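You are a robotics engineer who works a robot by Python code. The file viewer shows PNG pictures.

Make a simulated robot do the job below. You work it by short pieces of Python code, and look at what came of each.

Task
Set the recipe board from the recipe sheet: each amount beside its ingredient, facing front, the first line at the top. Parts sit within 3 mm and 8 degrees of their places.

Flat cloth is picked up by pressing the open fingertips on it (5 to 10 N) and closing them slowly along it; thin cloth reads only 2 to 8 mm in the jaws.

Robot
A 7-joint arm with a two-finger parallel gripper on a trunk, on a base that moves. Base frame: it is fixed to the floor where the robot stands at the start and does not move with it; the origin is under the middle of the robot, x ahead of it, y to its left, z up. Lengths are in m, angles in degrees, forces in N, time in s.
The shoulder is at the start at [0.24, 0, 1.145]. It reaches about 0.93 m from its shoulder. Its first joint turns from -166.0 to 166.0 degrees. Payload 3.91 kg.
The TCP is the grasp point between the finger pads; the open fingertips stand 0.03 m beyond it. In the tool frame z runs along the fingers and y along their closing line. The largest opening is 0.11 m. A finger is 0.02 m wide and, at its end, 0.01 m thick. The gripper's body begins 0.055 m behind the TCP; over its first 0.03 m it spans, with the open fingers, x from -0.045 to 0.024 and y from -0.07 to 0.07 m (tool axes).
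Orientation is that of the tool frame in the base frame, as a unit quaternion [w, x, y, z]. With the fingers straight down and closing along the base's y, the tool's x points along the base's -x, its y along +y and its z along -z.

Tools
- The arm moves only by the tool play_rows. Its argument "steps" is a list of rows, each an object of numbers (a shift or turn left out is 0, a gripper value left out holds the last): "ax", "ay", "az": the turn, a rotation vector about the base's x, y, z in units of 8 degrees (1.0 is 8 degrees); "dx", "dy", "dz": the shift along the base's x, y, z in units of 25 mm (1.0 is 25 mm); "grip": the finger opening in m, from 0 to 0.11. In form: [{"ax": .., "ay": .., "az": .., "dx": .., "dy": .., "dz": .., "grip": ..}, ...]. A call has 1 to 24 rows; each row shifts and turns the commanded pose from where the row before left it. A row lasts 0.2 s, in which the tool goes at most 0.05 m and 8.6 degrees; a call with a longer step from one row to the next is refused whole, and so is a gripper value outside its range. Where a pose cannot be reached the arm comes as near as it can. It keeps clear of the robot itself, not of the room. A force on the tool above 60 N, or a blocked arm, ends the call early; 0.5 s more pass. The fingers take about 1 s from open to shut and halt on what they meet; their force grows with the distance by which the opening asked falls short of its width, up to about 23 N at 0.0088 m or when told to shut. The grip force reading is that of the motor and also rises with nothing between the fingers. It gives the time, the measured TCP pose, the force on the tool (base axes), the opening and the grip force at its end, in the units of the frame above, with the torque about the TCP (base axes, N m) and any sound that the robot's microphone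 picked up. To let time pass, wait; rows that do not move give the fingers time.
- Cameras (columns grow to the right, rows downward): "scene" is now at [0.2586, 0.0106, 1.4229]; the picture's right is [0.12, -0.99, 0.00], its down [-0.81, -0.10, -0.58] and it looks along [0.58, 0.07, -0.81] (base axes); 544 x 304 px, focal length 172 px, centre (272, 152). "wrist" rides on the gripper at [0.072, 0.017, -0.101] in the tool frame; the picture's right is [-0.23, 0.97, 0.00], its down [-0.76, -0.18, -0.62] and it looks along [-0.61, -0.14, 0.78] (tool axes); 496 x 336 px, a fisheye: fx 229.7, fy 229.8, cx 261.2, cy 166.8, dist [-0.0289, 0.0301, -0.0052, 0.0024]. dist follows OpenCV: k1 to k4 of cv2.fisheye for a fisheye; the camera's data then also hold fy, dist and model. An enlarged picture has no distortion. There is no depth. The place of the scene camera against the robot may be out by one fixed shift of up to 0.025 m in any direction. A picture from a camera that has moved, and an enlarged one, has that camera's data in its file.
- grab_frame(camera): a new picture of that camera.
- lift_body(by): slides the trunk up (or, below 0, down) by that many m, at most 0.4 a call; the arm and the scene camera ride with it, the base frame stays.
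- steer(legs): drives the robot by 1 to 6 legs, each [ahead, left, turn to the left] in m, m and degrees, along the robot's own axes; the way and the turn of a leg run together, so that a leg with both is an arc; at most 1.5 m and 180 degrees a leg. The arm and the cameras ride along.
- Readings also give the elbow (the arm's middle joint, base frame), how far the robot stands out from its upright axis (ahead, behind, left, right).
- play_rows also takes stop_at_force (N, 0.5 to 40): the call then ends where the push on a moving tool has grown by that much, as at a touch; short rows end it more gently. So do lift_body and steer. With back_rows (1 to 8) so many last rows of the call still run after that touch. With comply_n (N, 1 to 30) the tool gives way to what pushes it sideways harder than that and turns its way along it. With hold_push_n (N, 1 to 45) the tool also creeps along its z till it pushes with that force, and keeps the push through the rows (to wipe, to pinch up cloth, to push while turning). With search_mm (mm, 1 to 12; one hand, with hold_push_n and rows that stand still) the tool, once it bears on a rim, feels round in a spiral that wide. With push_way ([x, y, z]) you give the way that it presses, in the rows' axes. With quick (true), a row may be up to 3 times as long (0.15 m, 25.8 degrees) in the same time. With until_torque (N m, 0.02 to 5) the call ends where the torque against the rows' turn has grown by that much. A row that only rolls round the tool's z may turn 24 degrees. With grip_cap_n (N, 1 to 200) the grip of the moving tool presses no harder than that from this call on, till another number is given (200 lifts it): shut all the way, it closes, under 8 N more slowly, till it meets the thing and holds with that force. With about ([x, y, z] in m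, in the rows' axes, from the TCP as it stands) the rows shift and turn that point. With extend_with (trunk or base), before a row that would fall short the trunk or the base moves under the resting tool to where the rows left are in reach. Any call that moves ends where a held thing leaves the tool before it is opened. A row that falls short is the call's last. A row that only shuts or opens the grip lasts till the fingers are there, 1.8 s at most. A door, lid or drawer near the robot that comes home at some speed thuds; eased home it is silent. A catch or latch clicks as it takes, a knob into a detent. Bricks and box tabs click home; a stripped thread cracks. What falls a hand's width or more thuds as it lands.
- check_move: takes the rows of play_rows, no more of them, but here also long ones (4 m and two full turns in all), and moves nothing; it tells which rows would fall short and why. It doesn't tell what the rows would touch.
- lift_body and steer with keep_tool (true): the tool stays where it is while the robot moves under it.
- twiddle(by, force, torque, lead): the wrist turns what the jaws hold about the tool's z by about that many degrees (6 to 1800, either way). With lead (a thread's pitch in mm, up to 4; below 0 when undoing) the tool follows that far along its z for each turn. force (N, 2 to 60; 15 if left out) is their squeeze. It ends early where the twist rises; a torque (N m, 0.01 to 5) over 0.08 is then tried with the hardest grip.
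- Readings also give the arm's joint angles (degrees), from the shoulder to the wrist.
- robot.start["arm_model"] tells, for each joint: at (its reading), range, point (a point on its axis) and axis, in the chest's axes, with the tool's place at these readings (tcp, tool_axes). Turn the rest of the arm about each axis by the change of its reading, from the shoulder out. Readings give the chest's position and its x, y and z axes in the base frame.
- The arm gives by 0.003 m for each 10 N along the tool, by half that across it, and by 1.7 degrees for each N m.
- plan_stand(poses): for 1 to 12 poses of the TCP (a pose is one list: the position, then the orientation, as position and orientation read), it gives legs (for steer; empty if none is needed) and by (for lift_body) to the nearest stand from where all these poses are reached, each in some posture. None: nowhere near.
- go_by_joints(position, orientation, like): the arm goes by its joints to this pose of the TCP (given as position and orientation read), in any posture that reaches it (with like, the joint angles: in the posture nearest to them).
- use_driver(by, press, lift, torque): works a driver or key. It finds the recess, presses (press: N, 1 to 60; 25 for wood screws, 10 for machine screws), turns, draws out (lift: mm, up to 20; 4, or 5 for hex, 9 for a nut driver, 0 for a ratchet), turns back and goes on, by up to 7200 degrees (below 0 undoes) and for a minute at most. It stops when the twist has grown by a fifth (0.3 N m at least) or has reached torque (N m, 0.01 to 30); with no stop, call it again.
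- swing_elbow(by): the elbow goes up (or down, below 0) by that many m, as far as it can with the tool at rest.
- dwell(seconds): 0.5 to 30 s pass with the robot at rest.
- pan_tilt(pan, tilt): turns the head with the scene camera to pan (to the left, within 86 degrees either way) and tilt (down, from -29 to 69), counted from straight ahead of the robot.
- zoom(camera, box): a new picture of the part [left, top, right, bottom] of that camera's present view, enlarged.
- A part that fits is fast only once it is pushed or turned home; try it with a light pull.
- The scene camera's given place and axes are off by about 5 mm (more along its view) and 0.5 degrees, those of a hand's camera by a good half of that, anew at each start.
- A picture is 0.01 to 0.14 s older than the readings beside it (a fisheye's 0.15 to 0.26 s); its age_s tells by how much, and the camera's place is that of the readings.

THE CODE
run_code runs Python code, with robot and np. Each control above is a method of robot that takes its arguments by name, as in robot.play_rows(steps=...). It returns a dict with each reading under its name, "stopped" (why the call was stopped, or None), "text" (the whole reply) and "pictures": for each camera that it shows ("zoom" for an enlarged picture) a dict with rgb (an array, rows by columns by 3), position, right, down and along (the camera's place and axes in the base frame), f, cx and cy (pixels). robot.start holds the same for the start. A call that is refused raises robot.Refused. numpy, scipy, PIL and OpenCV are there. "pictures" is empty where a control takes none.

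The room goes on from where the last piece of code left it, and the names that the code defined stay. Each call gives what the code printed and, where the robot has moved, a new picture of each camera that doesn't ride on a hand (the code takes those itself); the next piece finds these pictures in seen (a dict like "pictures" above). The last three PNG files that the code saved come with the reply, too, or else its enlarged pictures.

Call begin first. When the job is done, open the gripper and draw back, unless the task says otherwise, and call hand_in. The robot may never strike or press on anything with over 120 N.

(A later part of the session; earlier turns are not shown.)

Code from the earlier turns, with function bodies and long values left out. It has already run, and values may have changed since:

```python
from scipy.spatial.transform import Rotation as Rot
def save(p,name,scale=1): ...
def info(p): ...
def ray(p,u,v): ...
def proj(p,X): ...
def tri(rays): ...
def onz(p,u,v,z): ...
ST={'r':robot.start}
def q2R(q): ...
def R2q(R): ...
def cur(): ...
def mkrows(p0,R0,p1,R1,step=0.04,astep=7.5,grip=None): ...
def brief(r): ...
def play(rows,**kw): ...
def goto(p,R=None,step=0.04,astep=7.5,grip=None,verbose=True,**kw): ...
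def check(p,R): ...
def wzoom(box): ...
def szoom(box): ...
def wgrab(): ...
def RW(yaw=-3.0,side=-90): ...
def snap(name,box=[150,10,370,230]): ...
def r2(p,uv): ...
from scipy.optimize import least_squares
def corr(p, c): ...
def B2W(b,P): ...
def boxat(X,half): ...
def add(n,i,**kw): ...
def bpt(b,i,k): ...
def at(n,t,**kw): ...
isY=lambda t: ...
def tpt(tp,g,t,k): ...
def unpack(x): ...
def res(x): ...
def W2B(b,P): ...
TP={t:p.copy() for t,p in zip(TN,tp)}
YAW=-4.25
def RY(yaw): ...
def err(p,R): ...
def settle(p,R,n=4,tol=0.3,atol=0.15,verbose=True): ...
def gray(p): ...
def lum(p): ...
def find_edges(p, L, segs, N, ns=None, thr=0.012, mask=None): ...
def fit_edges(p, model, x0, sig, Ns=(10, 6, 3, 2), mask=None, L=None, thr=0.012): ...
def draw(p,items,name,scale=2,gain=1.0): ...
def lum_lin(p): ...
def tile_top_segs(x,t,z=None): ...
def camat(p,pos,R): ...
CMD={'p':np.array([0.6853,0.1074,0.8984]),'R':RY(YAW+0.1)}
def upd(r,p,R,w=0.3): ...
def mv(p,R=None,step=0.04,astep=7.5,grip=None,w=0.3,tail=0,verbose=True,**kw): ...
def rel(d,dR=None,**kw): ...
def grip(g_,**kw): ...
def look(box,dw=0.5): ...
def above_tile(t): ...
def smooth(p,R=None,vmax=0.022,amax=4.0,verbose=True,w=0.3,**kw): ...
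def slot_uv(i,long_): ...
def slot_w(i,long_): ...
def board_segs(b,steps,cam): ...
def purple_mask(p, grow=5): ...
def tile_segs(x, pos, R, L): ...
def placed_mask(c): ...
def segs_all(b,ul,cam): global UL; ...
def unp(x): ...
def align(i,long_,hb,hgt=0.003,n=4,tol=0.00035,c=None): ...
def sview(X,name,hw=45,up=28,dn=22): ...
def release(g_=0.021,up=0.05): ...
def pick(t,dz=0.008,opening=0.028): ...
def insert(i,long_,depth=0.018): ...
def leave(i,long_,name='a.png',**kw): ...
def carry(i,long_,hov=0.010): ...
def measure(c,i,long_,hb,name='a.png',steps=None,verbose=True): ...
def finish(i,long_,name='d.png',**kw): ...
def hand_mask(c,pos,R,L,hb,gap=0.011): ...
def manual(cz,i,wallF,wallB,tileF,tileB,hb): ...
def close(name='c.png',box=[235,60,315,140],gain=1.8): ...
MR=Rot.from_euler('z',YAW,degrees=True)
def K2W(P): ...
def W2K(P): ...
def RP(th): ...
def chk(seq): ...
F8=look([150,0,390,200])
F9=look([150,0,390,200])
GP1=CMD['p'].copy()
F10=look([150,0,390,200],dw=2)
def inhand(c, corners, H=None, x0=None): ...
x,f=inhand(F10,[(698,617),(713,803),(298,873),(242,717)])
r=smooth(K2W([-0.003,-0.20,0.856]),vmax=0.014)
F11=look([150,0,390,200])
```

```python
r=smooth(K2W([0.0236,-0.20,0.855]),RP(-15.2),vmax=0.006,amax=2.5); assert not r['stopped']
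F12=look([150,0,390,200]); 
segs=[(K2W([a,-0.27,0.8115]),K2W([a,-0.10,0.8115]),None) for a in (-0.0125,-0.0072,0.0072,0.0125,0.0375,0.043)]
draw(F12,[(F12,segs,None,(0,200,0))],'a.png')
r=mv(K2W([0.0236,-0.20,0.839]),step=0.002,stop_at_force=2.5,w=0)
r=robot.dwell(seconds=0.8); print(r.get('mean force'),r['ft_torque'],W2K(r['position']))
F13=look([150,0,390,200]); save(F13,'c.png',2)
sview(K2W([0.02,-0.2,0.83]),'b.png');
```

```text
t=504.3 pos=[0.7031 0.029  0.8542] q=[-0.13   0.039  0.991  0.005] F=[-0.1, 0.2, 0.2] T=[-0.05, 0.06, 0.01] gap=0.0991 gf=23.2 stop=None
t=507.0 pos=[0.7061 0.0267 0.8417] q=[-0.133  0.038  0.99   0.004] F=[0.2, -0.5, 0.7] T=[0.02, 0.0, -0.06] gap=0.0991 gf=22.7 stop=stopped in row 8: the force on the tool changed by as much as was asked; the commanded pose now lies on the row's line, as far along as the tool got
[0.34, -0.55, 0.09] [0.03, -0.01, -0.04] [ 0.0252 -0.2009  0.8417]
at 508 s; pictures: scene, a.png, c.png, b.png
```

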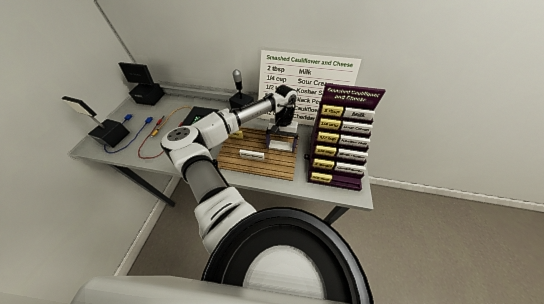

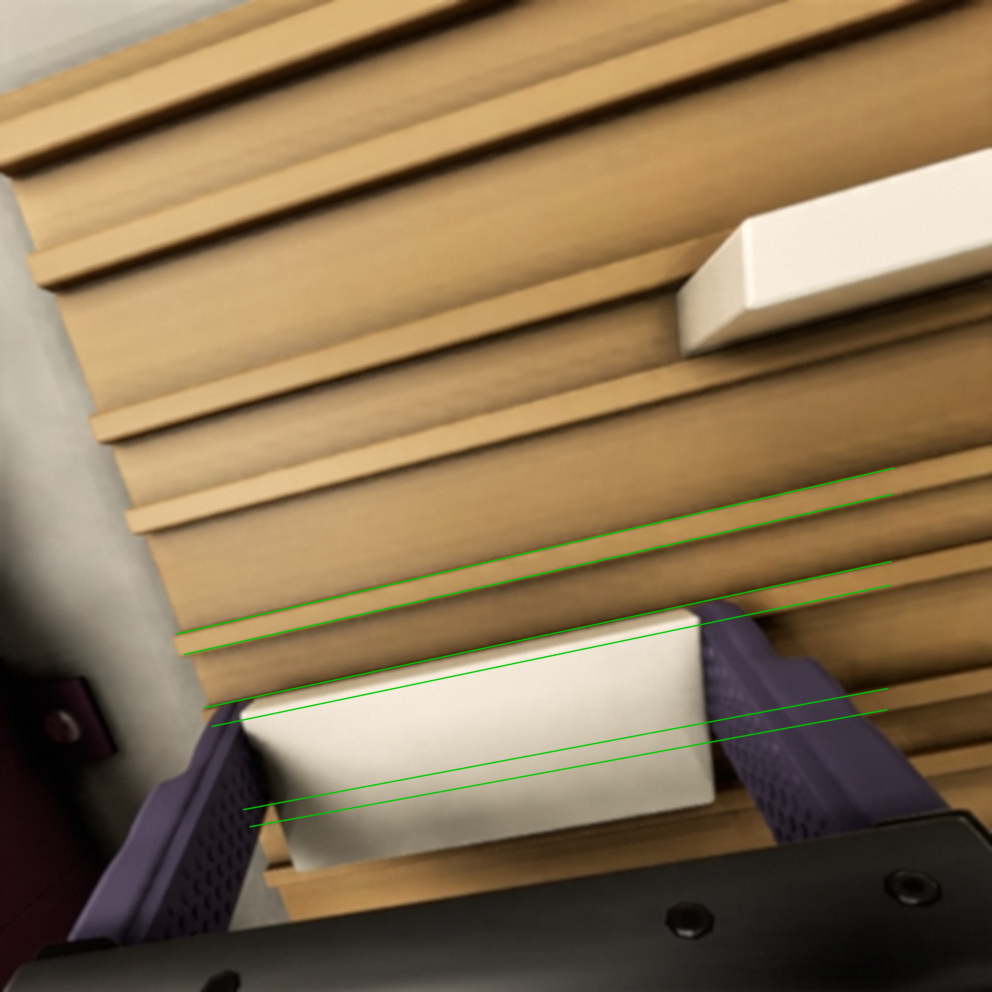

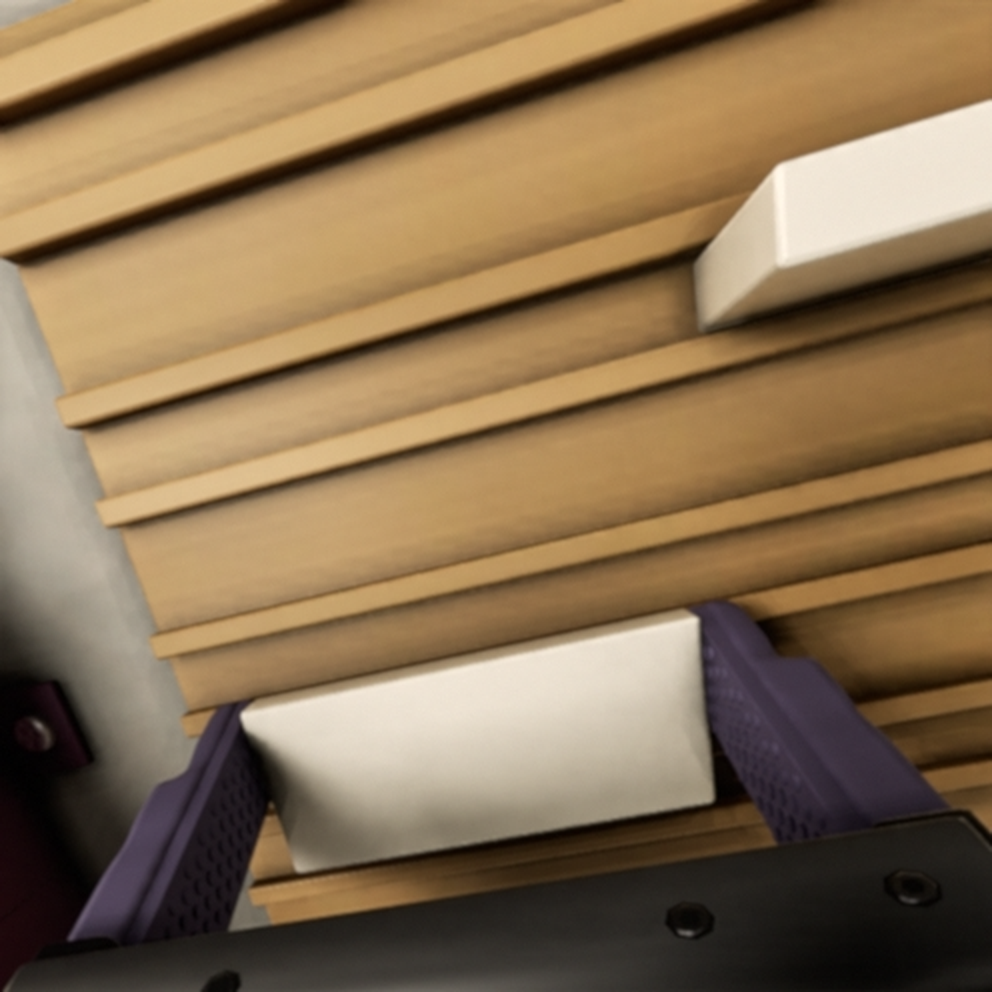

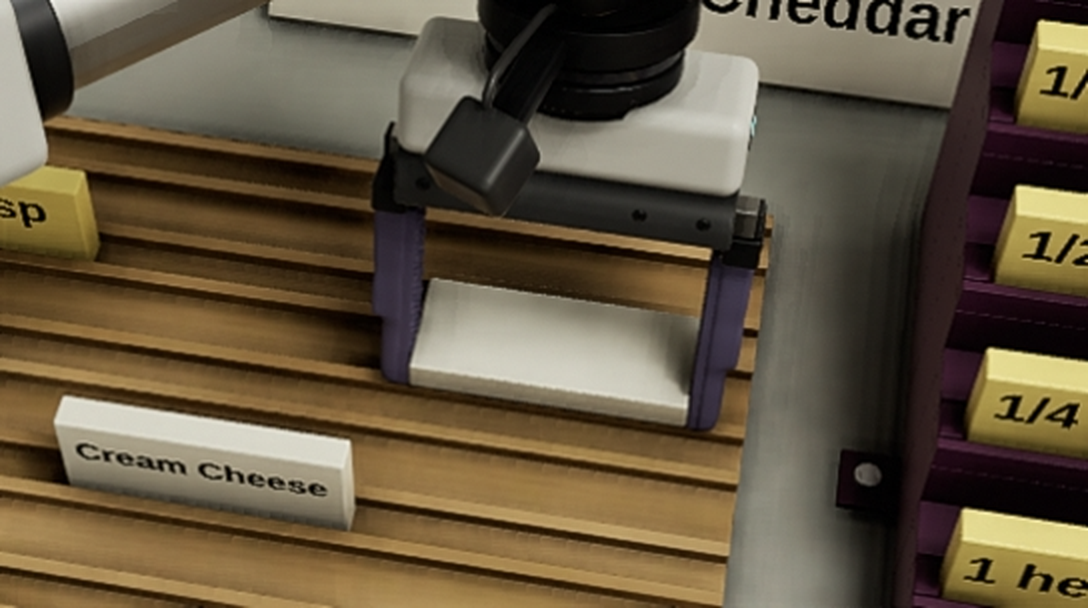

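```python
r=play([{'grip':0.11}]+[{'dx':0.0}]*3); print(brief(r))
r=rel([0,0,0.03],step=0.005,stop_at_force=3); assert not r['stopped']
r=smooth(K2W([0.008,-0.20,0.885]),RP(45),amax=6,vmax=0.02); assert not r['stopped']
r=smooth(K2W([0.008,-0.20,0.862]),vmax=0.006); assert not r['stopped']
F14=look([150,0,390,200]); 
segs=[(K2W([a,-0.27,0.8115]),K2W([a,-0.10,0.8115]),None) for a in (-0.0125,-0.0072,0.0072,0.0125,0.0375,0.043)]
cs_=[K2W([a,b_,0.8235]) for a,b_ in ((0.006,-0.15),(0.048,-0.15),(0.048,-0.25),(0.006,-0.25))]
draw(F14,[(F14,segs,None,(0,200,0)),(F14,[(cs_[k],cs_[(k+1)%4],None) for k in range(4)],None,(0,0,255))],'a.png')
sview(K2W([-0.03,-0.2,0.85]),'b.png',hw=60,up=35,dn=35); print(ST['r']['text'])
```

```text
t=509.5 pos=[0.705  0.0273 0.8414] q=[-0.133  0.038  0.99   0.004] F=[-0.1, -0.3, 1.1] T=[0.0, 0.01, -0.01] gap=0.1102 gf=0.1 stop=None
t=511.3 pos=[0.7044 0.0275 0.8726] q=[-0.133  0.038  0.99   0.004] F=[-0.7, -0.8, -0.1] T=[0.02, -0.02, -0.01] gap=0.1102 gf=0.1 stop=None
t=514.9 pos=[0.6876 0.0299 0.8845] q=[ 0.383  0.034  0.923 -0.013] F=[-0.3, -0.4, -0.5] T=[0.01, -0.02, -0.02] gap=0.1102 gf=0.1 stop=None
t=516.3 pos=[0.6866 0.0298 0.8616] q=[ 0.381  0.035  0.924 -0.014] F=[0.0, 0.3, 0.4] T=[-0.02, -0.02, 0.0] gap=0.1102 gf=0.1 stop=None
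time_s: 516.8
position: [0.6867, 0.0299, 0.8618]
orientation: [0.381, 0.035, 0.924, -0.014]
wrist_force: [0.2, 0.7, -1.0]
mean force: [-0.26, 0.36, 0.58]
ft_torque: [-0.04, -0.02, 0.02]
finger_gap: 0.1102
grasp_force: 0.1
joint angles: [-81.8, 69.6, 107.6, 136.4, -25.9, -67.3, -59.5]
elbow: [0.3204, 0.3271, 1.0031]
trunk travel left (down, up): [-0.655, 0.028]
robot x, y, heading: [-0.0026, -0.0013, 0.1]
stands out: [0.72, 0.34, 0.399, 0.34]
chest position: [0.1397, -0.0008, 1.1394]
chest axes: [[1.0, 0.0, 0.0], [0.0, 1.0, 0.0], [0.0, 0.0, 1.0]]
head pan, tilt: [6.8, 54.5]
at 517 s; pictures: scene, a.png, b.png
```

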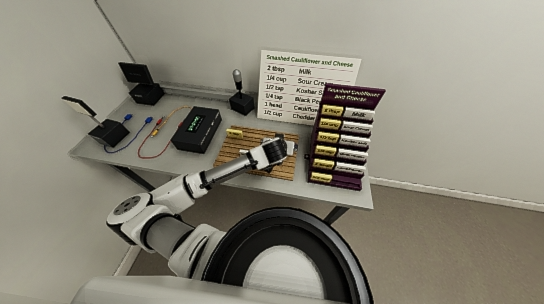

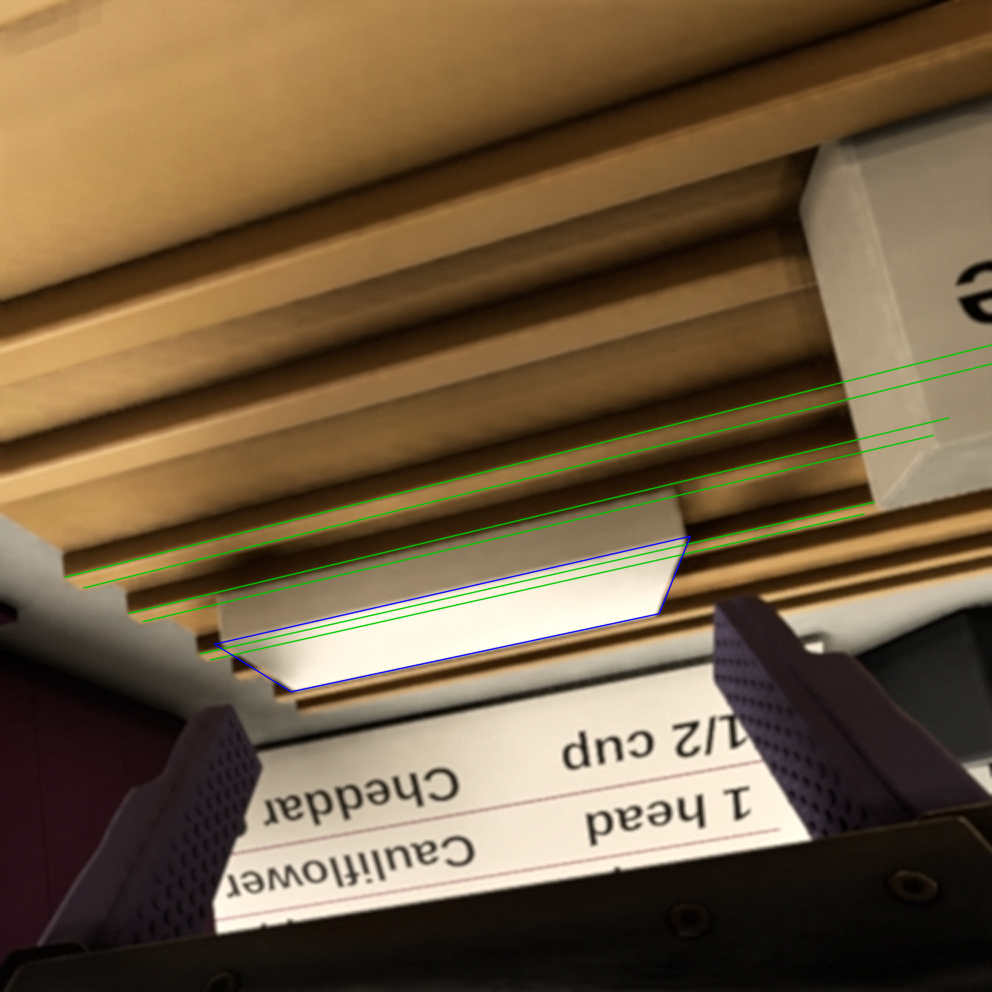

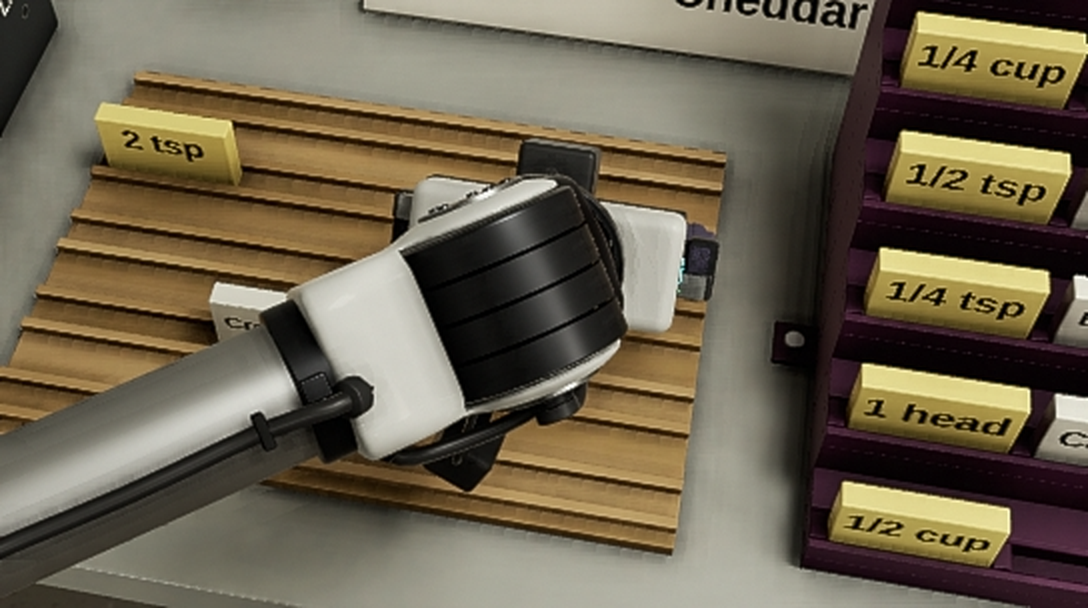

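```python
r=mv(K2W([0.0085,-0.20,0.8365]),step=0.003,stop_at_force=2.5,w=0)
r=robot.dwell(seconds=0.6); print(r.get('mean force'),r['ft_torque'],W2K(r['position']))
F15=look([150,0,390,200]); save(F15,'a.png',2)
if r['position'][2]<0.8395:
    r=play([{'grip':0.104}]+[{'dx':0.0}]*2); print(brief(r))
    r=grip(0.085)
    F16=look([150,0,390,200]); print(brief(ST['r']),ST['r'].get('mean force')); save(F16,'b.png',2)
```

```text
t=519.1 pos=[0.6905 0.0293 0.8375] q=[ 0.382  0.034  0.924 -0.013] F=[0.4, -0.7, 0.7] T=[-0.02, -0.03, 0.02] gap=0.1102 gf=0.0 stop=None
[0.22, 0.37, 0.08] [0.01, 0.0, -0.01] [ 0.0093 -0.1996  0.8379]
t=521.4 pos=[0.6904 0.0293 0.8379] q=[ 0.382  0.035  0.924 -0.014] F=[0.8, -0.9, 0.0] T=[-0.03, -0.01, 0.02] gap=0.1041 gf=0.0 stop=None
t=522.2 pos=[0.6904 0.0293 0.8379] q=[ 0.381  0.034  0.924 -0.013] F=[0.6, 0.2, -0.1] T=[-0.04, -0.01, -0.02] gap=0.099 gf=23.0 stop=None
t=522.7 pos=[0.6904 0.0293 0.8379] q=[ 0.381  0.034  0.924 -0.013] F=[-0.2, -0.2, -0.8] T=[-0.02, 0.02, -0.01] gap=0.099 gf=22.8 stop=None [0.36, 0.16, 0.1]
at 523 s; pictures: scene, a.png, b.png
```

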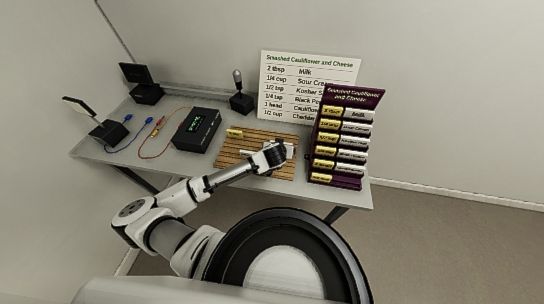

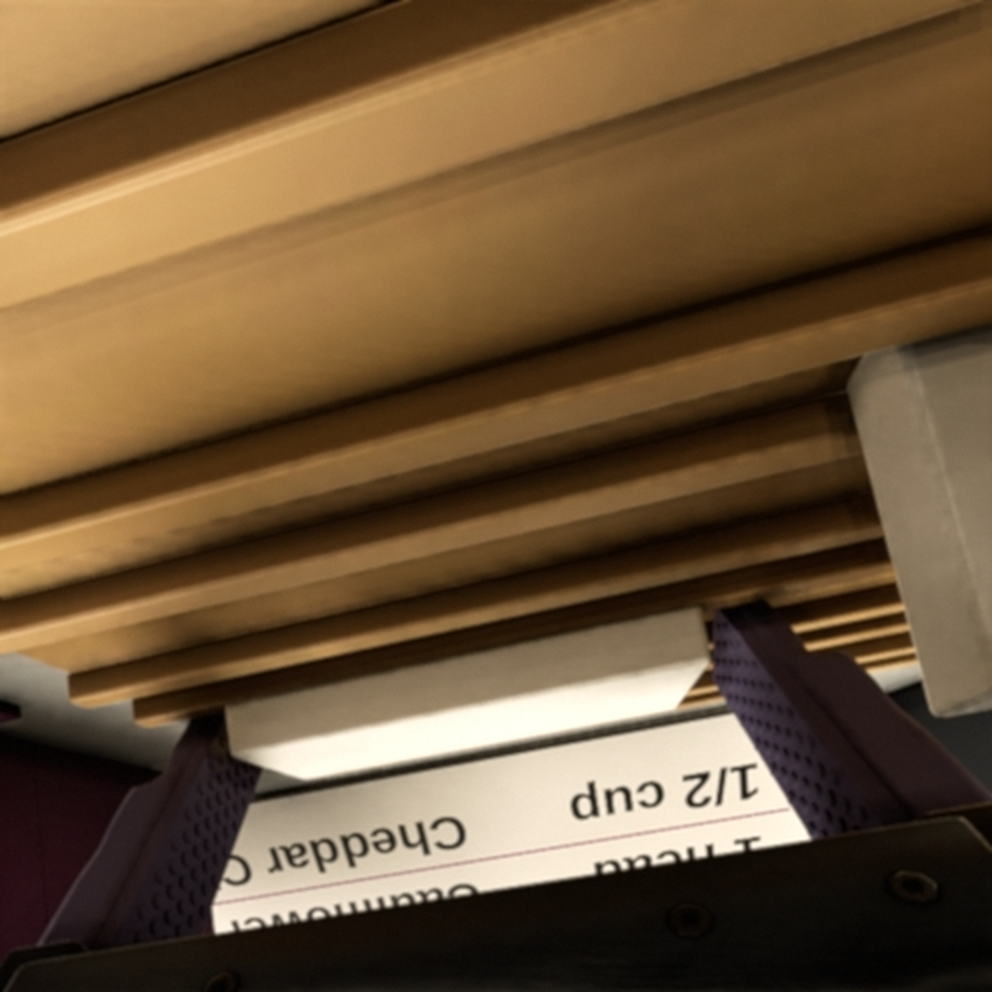

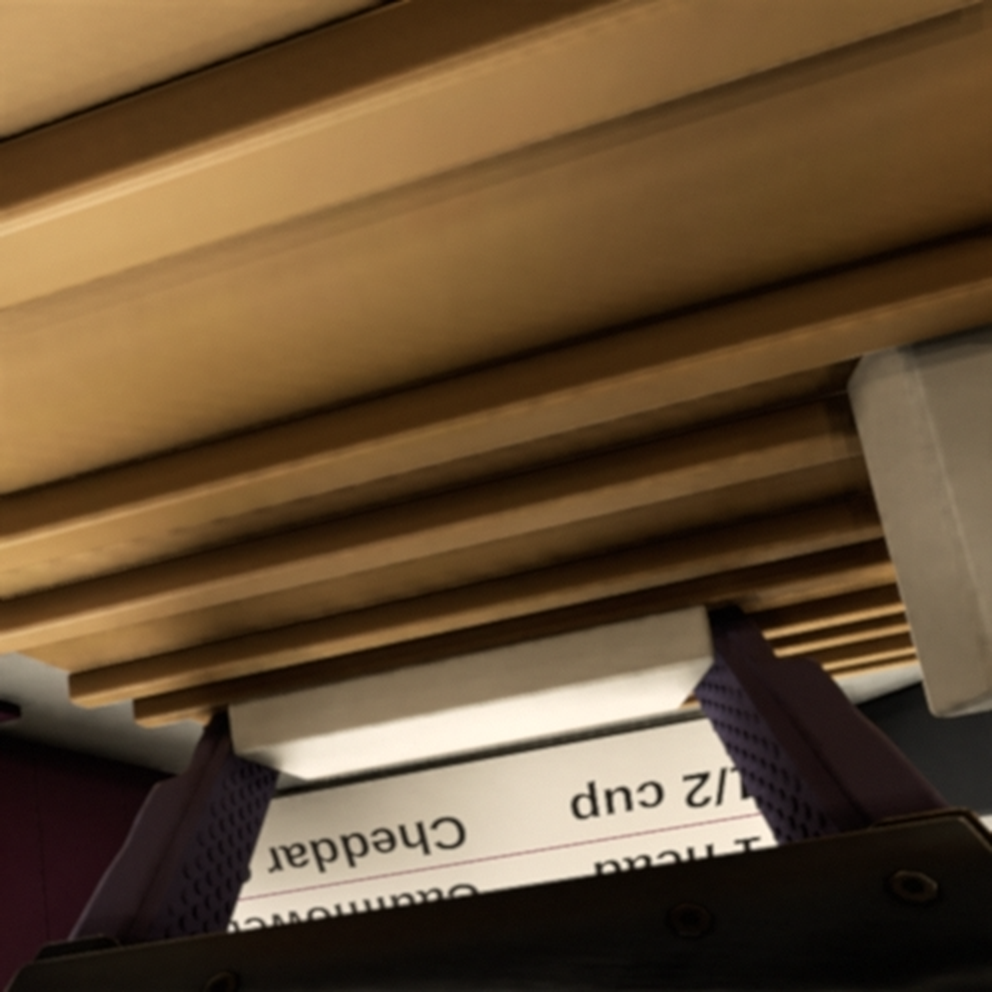

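```python
TC=np.array([0.0012,0,0.0267])
def tcp_for(cen,th): return K2W(cen)-RP(th).apply(TC)
def path(cen0,th0,cen1,th1,n):
    rows=[]; p,R=CMD['p'],CMD['R']
    for f in (1-np.cos(np.linspace(0,np.pi,n+1)[1:]))/2:
        th=th0+(th1-th0)*f; p1=tcp_for(np.array(cen0)+(np.array(cen1)-cen0)*f,th); R1=RP(th)
        rows+=mkrows(p,R,p1,R1); p,R=p1,R1
    print(robot.check_move(steps=rows)['text'])
    r=play(rows); upd(r,p,R); print(brief(r)); assert not r['stopped']
r=rel([0,0,0.004],step=0.001,tail=2,verbose=False)
r=robot.dwell(seconds=1.5); print(r['finger_gap'],r.get('mean force'))
r=smooth(tcp_for([0.027,-0.2,0.85],45),vmax=0.005); assert not r['stopped']
r=smooth(tcp_for([0.027,-0.215,0.85],45),vmax=0.005,verbose=False); assert not r['stopped']
path([0.027,-0.215,0.85],45,[-0.02,-0.215,0.85],0,20)
F17=look([150,0,390,200]); save(F17,'c.png',2)
path([-0.02,-0.215,0.85],0,[-0.0985,-0.215,0.85],-45,22)
F18=look([150,0,390,200]); save(F18,'a.png',2)
sview(K2W([-0.07,-0.2,0.85]),'b.png',hw=50,up=35,dn=25); print(ST['r']['text'])
```

```text
0.099 [0.0, -0.22, -0.53]
t=527.9 pos=[0.6904 0.0299 0.87  ] q=[ 0.381  0.035  0.924 -0.014] F=[-0.1, 0.2, -0.7] T=[0.01, 0.03, 0.03] gap=0.099 gf=23.1 stop=None
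every row is in reach
t=533.4 pos=[0.6614 0.0152 0.8788] q=[0.001 0.039 0.999 0.001] F=[-0.1, -0.5, -1.0] T=[0.0, 0.0, 0.0] gap=0.099 gf=23.1 stop=None
every row is in reach
t=538.4 pos=[0.601  0.0206 0.8671] q=[-0.381  0.036  0.924  0.014] F=[0.2, -0.3, -1.1] T=[0.01, 0.0, 0.0] gap=0.099 gf=23.2 stop=None
time_s: 538.9
position: [0.601, 0.0207, 0.8672]
orientation: [-0.38, 0.036, 0.924, 0.014]
wrist_force: [-1.1, -0.3, -1.1]
mean force: [-0.28, 0.11, -0.34]
ft_torque: [-0.03, 0.0, -0.01]
finger_gap: 0.099
grasp_force: 23.2
joint angles: [-48.8, 91.2, 109.9, 99.1, -119.4, -102.5, -43.9]
elbow: [0.5022, 0.2485, 1.1371]
trunk travel left (down, up): [-0.655, 0.028]
robot x, y, heading: [-0.0026, -0.0013, 0.1]
stands out: [0.807, 0.34, 0.34, 0.34]
chest position: [0.1397, -0.0002, 1.1401]
chest axes: [[1.0, 0.0, 0.0], [0.0, 1.0, 0.0], [0.0, 0.0, 1.0]]
head pan, tilt: [6.8, 54.5]
at 539 s; pictures: scene, c.png, a.png, b.png
```

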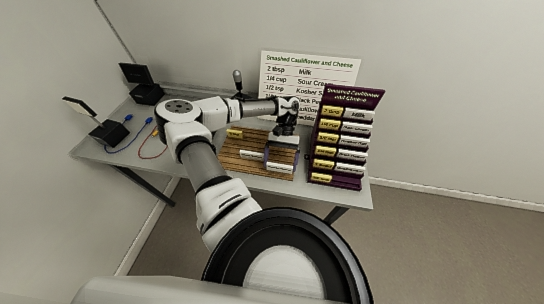

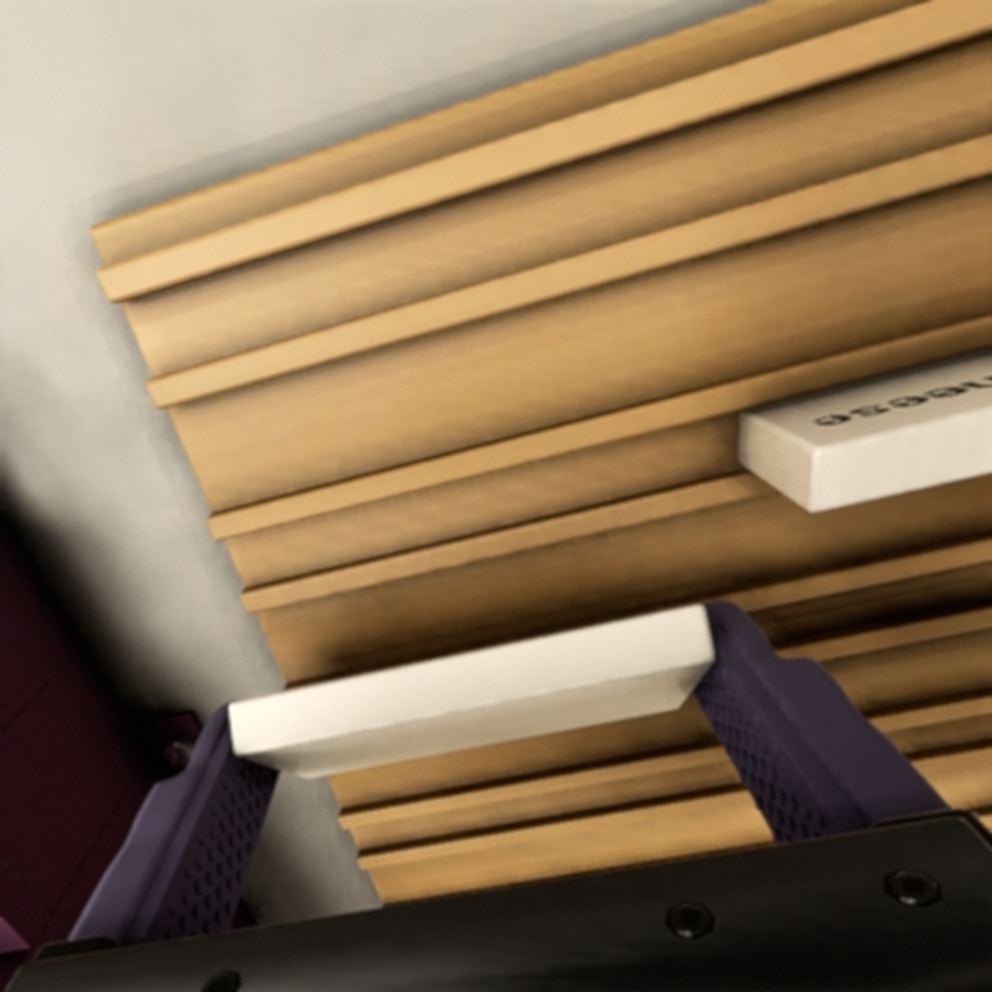

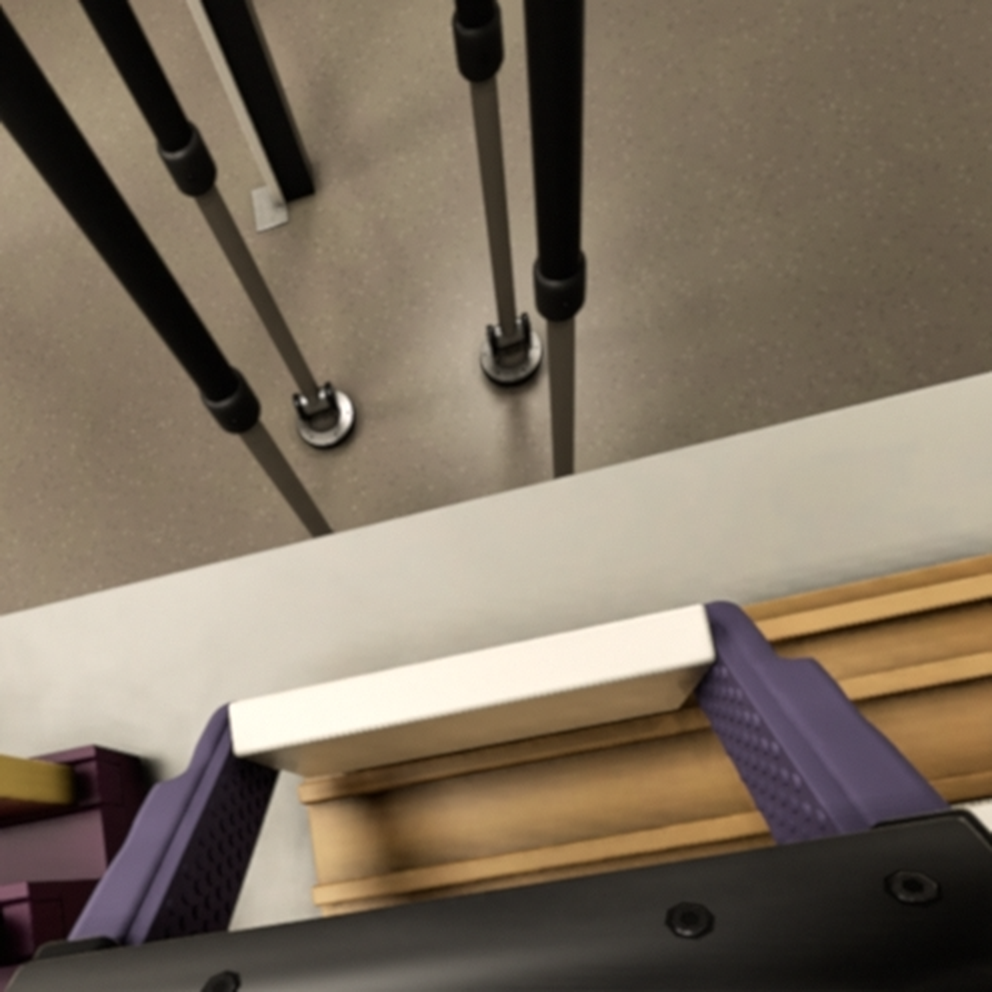

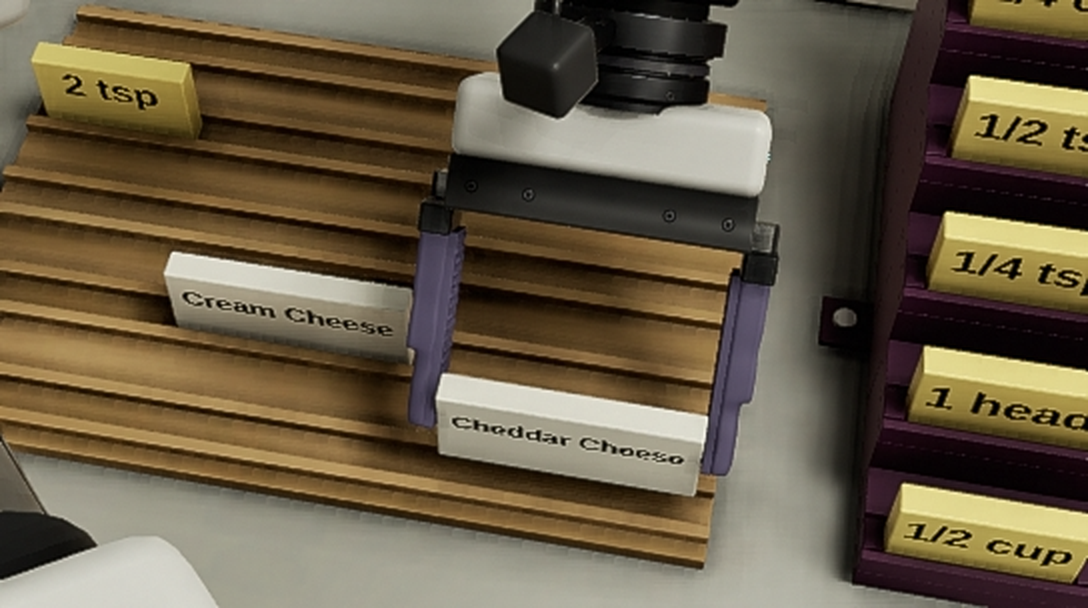

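```python
def upright(c,rails,verbose=True):
    pos=CMD['p']; obs=np.array([(704,603),(715,659),(229,705),(234,755),(680,708),(302,777)])/2
    def pts(x):
        Rl=MR*Rot.from_euler('yxz',x[3:6]); t=0.0058
        return pos+MR.apply(x[:3])+Rl.apply([[-t,0.05,0.042],[t,0.05,0.042],[-t,-0.05,0.042],[t,-0.05,0.042],[t,0.05,0],[t,-0.05,0]])
    def rs(x): return np.r_[((proj(c,pts(x))-obs)/0.7).ravel(),x[3]/0.02,x[4]/0.01,x[5]/0.01]
    s=least_squares(rs,[-0.02,0,-0.039,0,0,0],x_scale=0.001); x=s.x
    bc=W2K(pos+MR.apply(x[:3])); print('tile bottom centre',bc,'tilt,roll,yaw',np.degrees(x[3:]),np.round(s.fun,1))
    for nm,uv in rails: print(nm,W2K(onz(c,uv[0]/2,uv[1]/2,0.8115)))
    return bc,x
bc,x=upright(F18,[('front rail back edge',(990,598)),('front rail back edge',(772,641)),('back rail front edge',(990,654)),('back rail front edge',(846,682)),('back rail front edge',(298,786)),('back rail back edge',(990,678)),('back rail back edge',(302,803))])
r=smooth(CMD['p']+[0,0,0.8115+0.004-bc[2]],vmax=0.004)
F19=look([150,0,390,200]); save(F19,'a.png',2)
```

```text
tile bottom centre [-0.0987 -0.215   0.825 ] tilt,roll,yaw [ 0.1817 -0.2296 -0.0574] [-0.2 -0.1  0.9  0.6 -1.4 -1.3 -0.2  0.4 -1.6 -0.4  2.8  0.9  0.2 -0.4
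 -0.1]
front rail back edge [-0.1081 -0.0808  0.8115]
front rail back edge [-0.1084 -0.1348  0.8115]
back rail front edge [-0.0937 -0.0842  0.8115]
back rail front edge [-0.0935 -0.1192  0.8115]
back rail front edge [-0.0937 -0.2728  0.8115]
back rail back edge [-0.0876 -0.0857  0.8115]
back rail back edge [-0.0885 -0.2722  0.8115]
t=540.1 pos=[0.6012 0.0203 0.8601] q=[-0.38   0.036  0.924  0.014] F=[0.1, -0.5, -0.9] T=[-0.02, -0.06, -0.02] gap=0.099 gf=23.0 stop=None
at 541 s; pictures: scene, a.png
```

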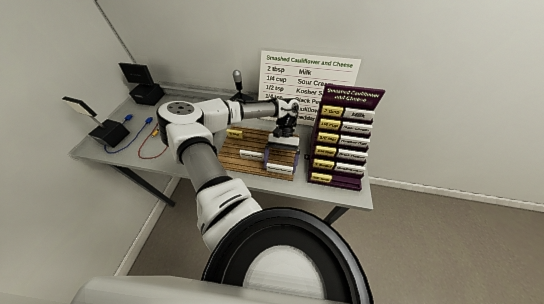

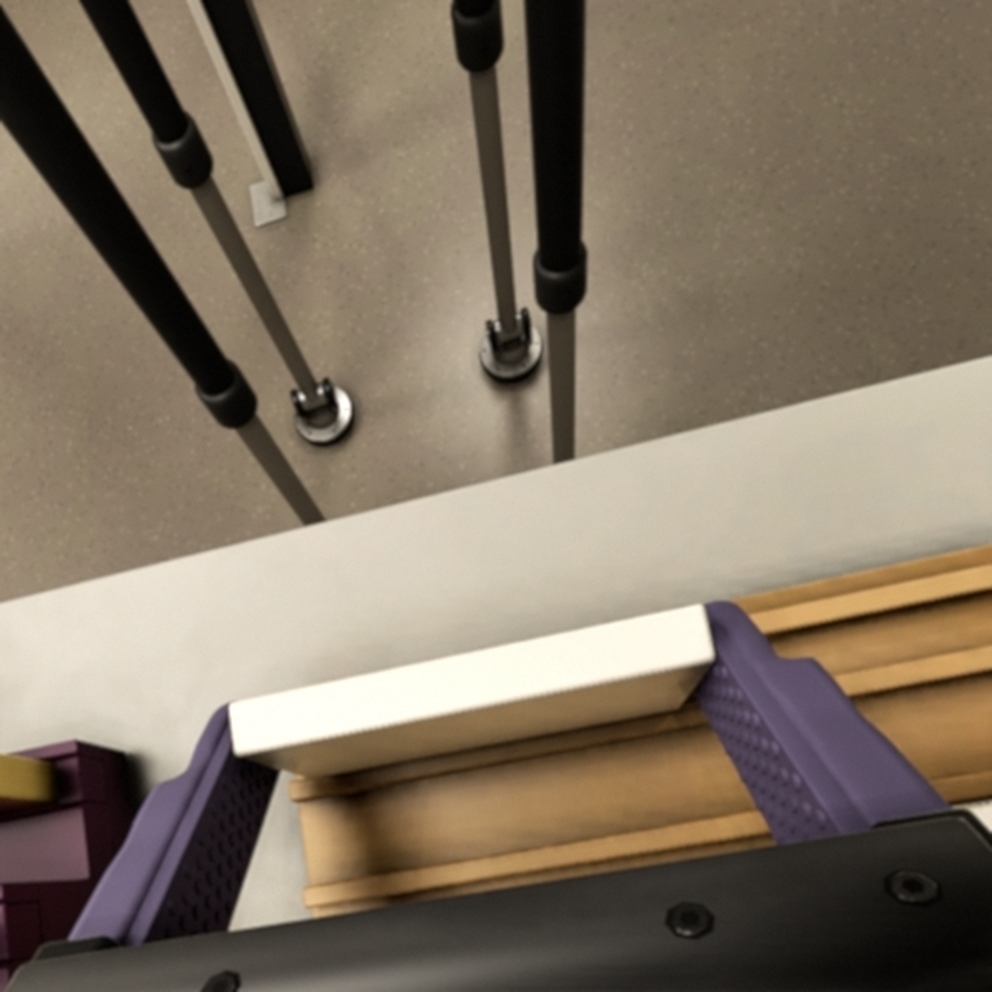

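```python
def upright(c,rails):
    pos=CMD['p']; obs=np.array([(704,603),(715,659),(229,705),(234,755),(680,708),(302,777)])/2
    def pts(x):
        Rl=MR*Rot.from_euler('yxz',x[3:6]); t=0.0058; l=x[6]/2
        return pos+MR.apply(x[:3])+Rl.apply([[-t,l,0.042],[t,l,0.042],[-t,-l,0.042],[t,-l,0.042],[t,l,0],[t,-l,0]])
    def rs(x): return np.r_[((proj(c,pts(x))-obs)/1.0).ravel(),x[3]/0.01,x[4]/0.01,x[5]/0.01,(x[2]+0.0395)/0.001,(x[6]-0.099)/0.001]
    s=least_squares(rs,[-0.02,0,-0.039,0,0,0,0.1],x_scale=0.001); x=s.x
    bc=W2K(pos+MR.apply(x[:3])); print('tile bottom centre',bc,'tilt,roll,yaw',np.degrees(x[3:6]),x[6])
    F=np.mean([W2K(onz(c,u/2,v/2,0.8115))[0] for u,v in rails[0]]); B=np.mean([W2K(onz(c,u/2,v/2,0.8115))[0] for u,v in rails[1]])
    print('groove',F,B,'offset mm',(bc[0]-(F+B)/2)*1e3); return bc,bc[0]-(F+B)/2
bc,da=upright(F19,[[(990,589),(766,636)],[(990,646),(845,674),(288,783)]])
r=rel(MR.apply([-da,0,0.8115+0.003-bc[2]]),step=0.002,tail=1)
F20=look([150,0,390,200]); save(F20,'a.png',2)
sview(K2W([-0.0985,-0.215,0.82]),'b.png',hw=26,up=17,dn=12);
```

```text
tile bottom centre [-0.0982 -0.2149  0.8181] tilt,roll,yaw [ 0.2002 -0.149  -0.1006] 0.09872755239399682
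groove -0.10780528077985513 -0.09380746689527919 offset mm 2.587986163035308
t=541.5 pos=[0.5993 0.0214 0.8555] q=[-0.38   0.036  0.924  0.014] F=[-0.2, -0.3, -0.1] T=[0.0, 0.0, -0.03] gap=0.099 gf=22.6 stop=None
at 542 s; pictures: scene, a.png, b.png
```

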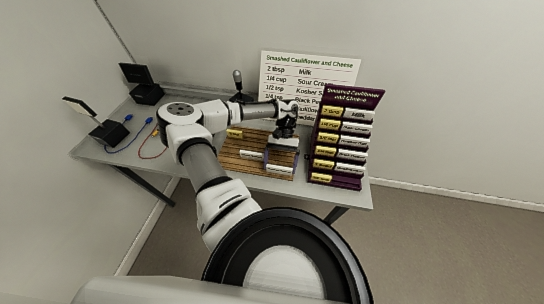

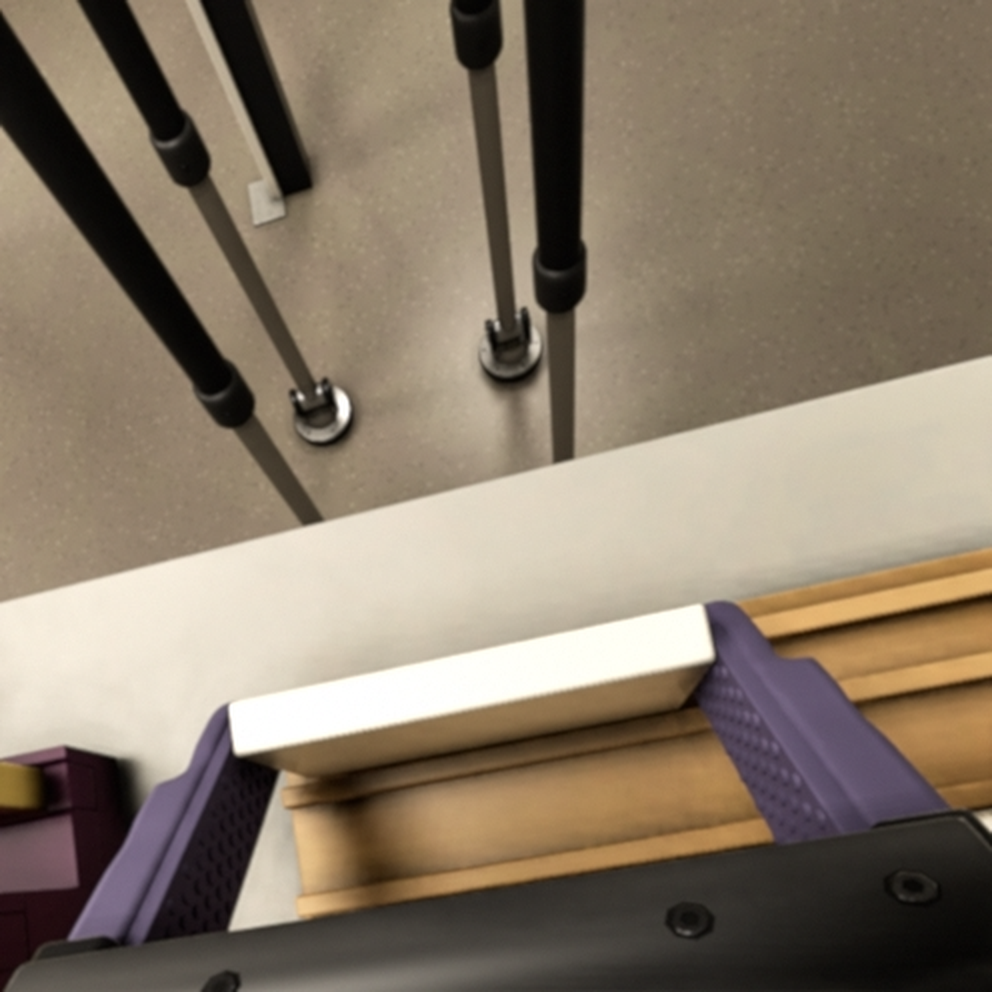

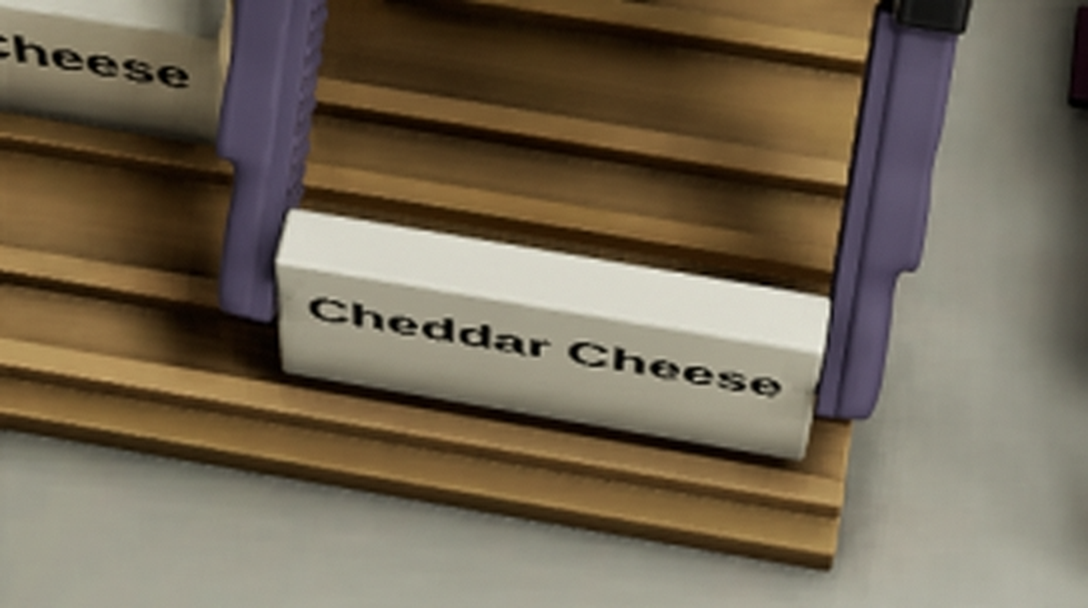

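```python
bc,da=upright(F20,[[(990,594),(768,640)],[(990,652),(846,681),(281,790)]])
if abs(da)>0.0005: rel(MR.apply([-da*0.7,0,0]),tail=1)
z0=CMD['p'][2]
r=rel([0,0,-0.0125],step=0.0015,stop_at_force=2.5)
print('sank',z0-r['position'][2],'bottom z',bc[2]-(z0-r['position'][2]))
F21=look([150,0,390,200]); print(ST['r'].get('mean force')); save(F21,'a.png',2)
sview(K2W([-0.0985,-0.215,0.82]),'b.png',hw=26,up=17,dn=12);
```

```text
tile bottom centre [-0.1008 -0.2149  0.8145] tilt,roll,yaw [ 0.2002 -0.149  -0.1006] 0.09872755237672658
groove -0.10827621659990774 -0.09413471489911525 offset mm 0.39909185943518
t=543.8 pos=[0.5985 0.0206 0.8488] q=[-0.38   0.036  0.924  0.014] F=[0.7, -0.4, 0.9] T=[0.06, 0.01, 0.0] gap=0.099 gf=23.2 stop=stopped in row 6: the force on the tool changed by as much as was asked; the commanded pose now lies on the row's line, as far along as the tool got
sank 0.0063930197089542284 bottom z 0.8081069803035347
[0.56, 0.02, 0.22]
at 544 s; pictures: scene, a.png, b.png
```

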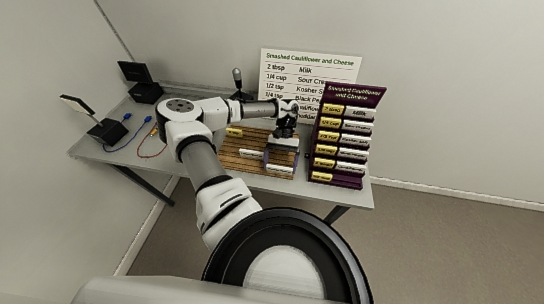

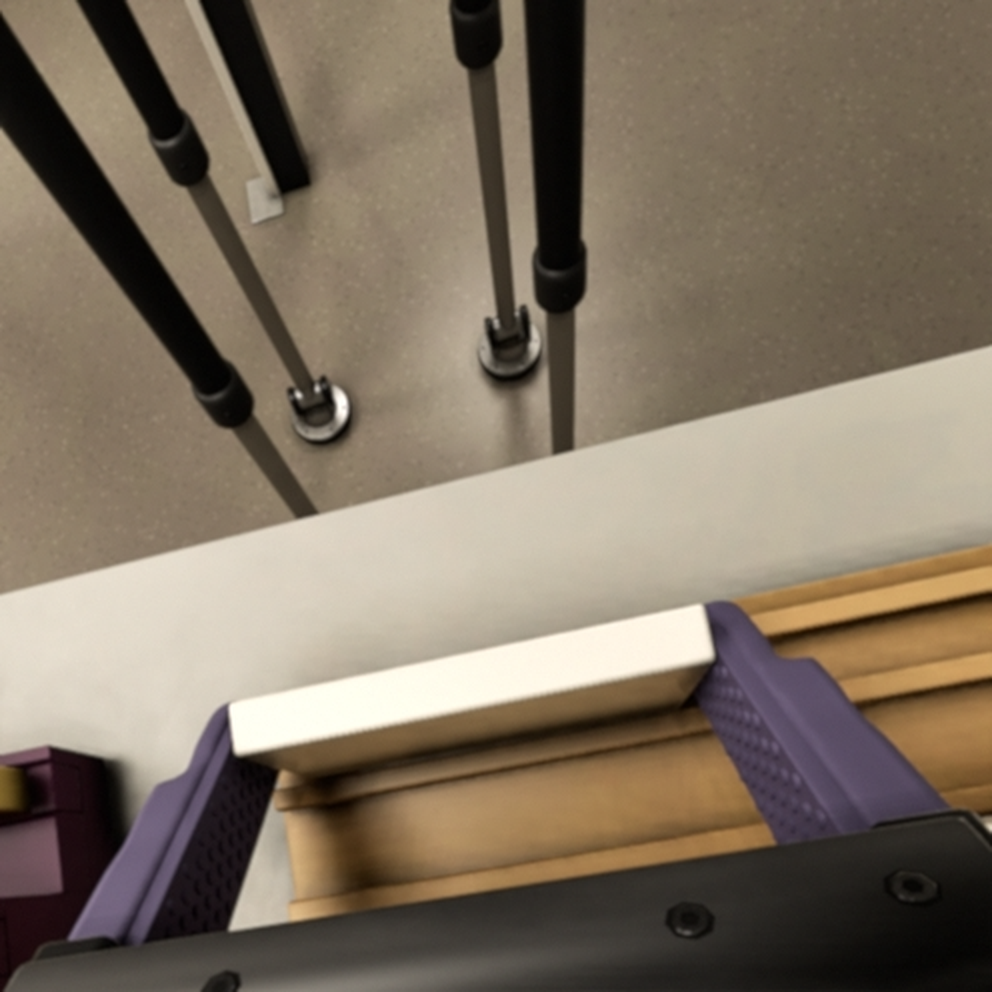

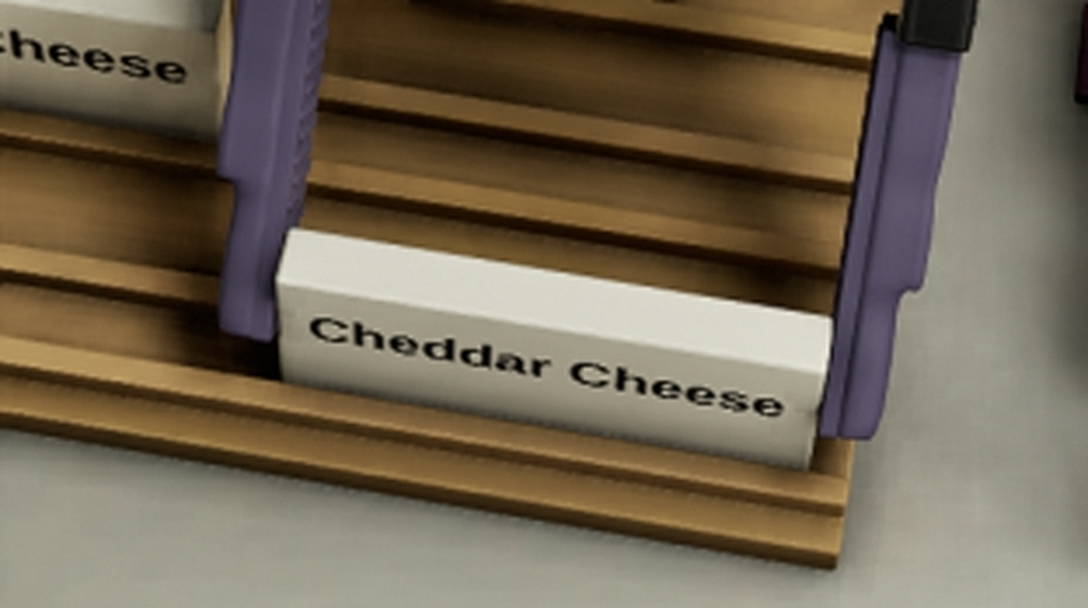

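```python
r=rel([0,0,-0.001],step=0.001,tail=4); print(r.get('mean force'))
r=rel([0,0,0.0007],step=0.001,tail=2,verbose=False)
r=play([{'grip':0.108}]+[{'dx':0.0}]*4); print(brief(r))
r=rel([0,0,0.04],step=0.005,stop_at_force=3); assert not r['stopped']
smooth(K2W([-0.09,-0.19,0.95]),RP(0),amax=6,verbose=False)
smooth(K2W([-0.095,-0.17,0.96]),RY(YAW),amax=8,verbose=False)
TP['Cheddar Cheese']=np.r_[K2W([-0.0995,-0.215,0])[:2],np.radians(YAW)]
sview(K2W([-0.0985,-0.18,0.82]),'b.png'); print(ST['r']['text'])
```

```text
t=545.5 pos=[0.5984 0.0217 0.8505] q=[-0.383  0.035  0.923  0.014] F=[-0.5, -0.3, 2.6] T=[0.02, 0.04, 0.02] gap=0.099 gf=23.4 stop=None
[0.02, -0.05, 2.8]
t=547.8 pos=[0.5984 0.0217 0.8505] q=[-0.382  0.035  0.924  0.014] F=[0.1, 1.2, 0.0] T=[0.02, -0.02, -0.05] gap=0.108 gf=0.0 stop=None
t=550.0 pos=[0.5992 0.0206 0.8877] q=[-0.382  0.035  0.924  0.014] F=[-0.4, -0.1, -0.9] T=[0.04, 0.03, 0.0] gap=0.108 gf=0.0 stop=None
time_s: 556.5
position: [0.5882, 0.0666, 0.9604]
orientation: [0.001, 0.733, 0.681, 0.0]
wrist_force: [-0.2, -0.1, -0.8]
ft_torque: [0.01, -0.04, -0.07]
finger_gap: 0.108
grasp_force: 0.1
joint angles: [-77.6, 99.6, 88.4, 132.2, -98.2, -84.6, 39.8]
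elbow: [0.351, 0.3381, 1.1937]
joints allow a turn about the tool's z of: [130.0, -190.0]
trunk travel left (down, up): [-0.647, 0.035]
robot x, y, heading: [-0.0026, -0.0013, 0.1]
stands out: [0.658, 0.34, 0.411, 0.34]
chest position: [0.1394, 0.0007, 1.134]
chest axes: [[1.0, 0.0, 0.0], [0.0, 1.0, 0.0], [0.0, 0.0, 1.0]]
head pan, tilt: [6.8, 54.5]
at 557 s; pictures: scene, b.png
```

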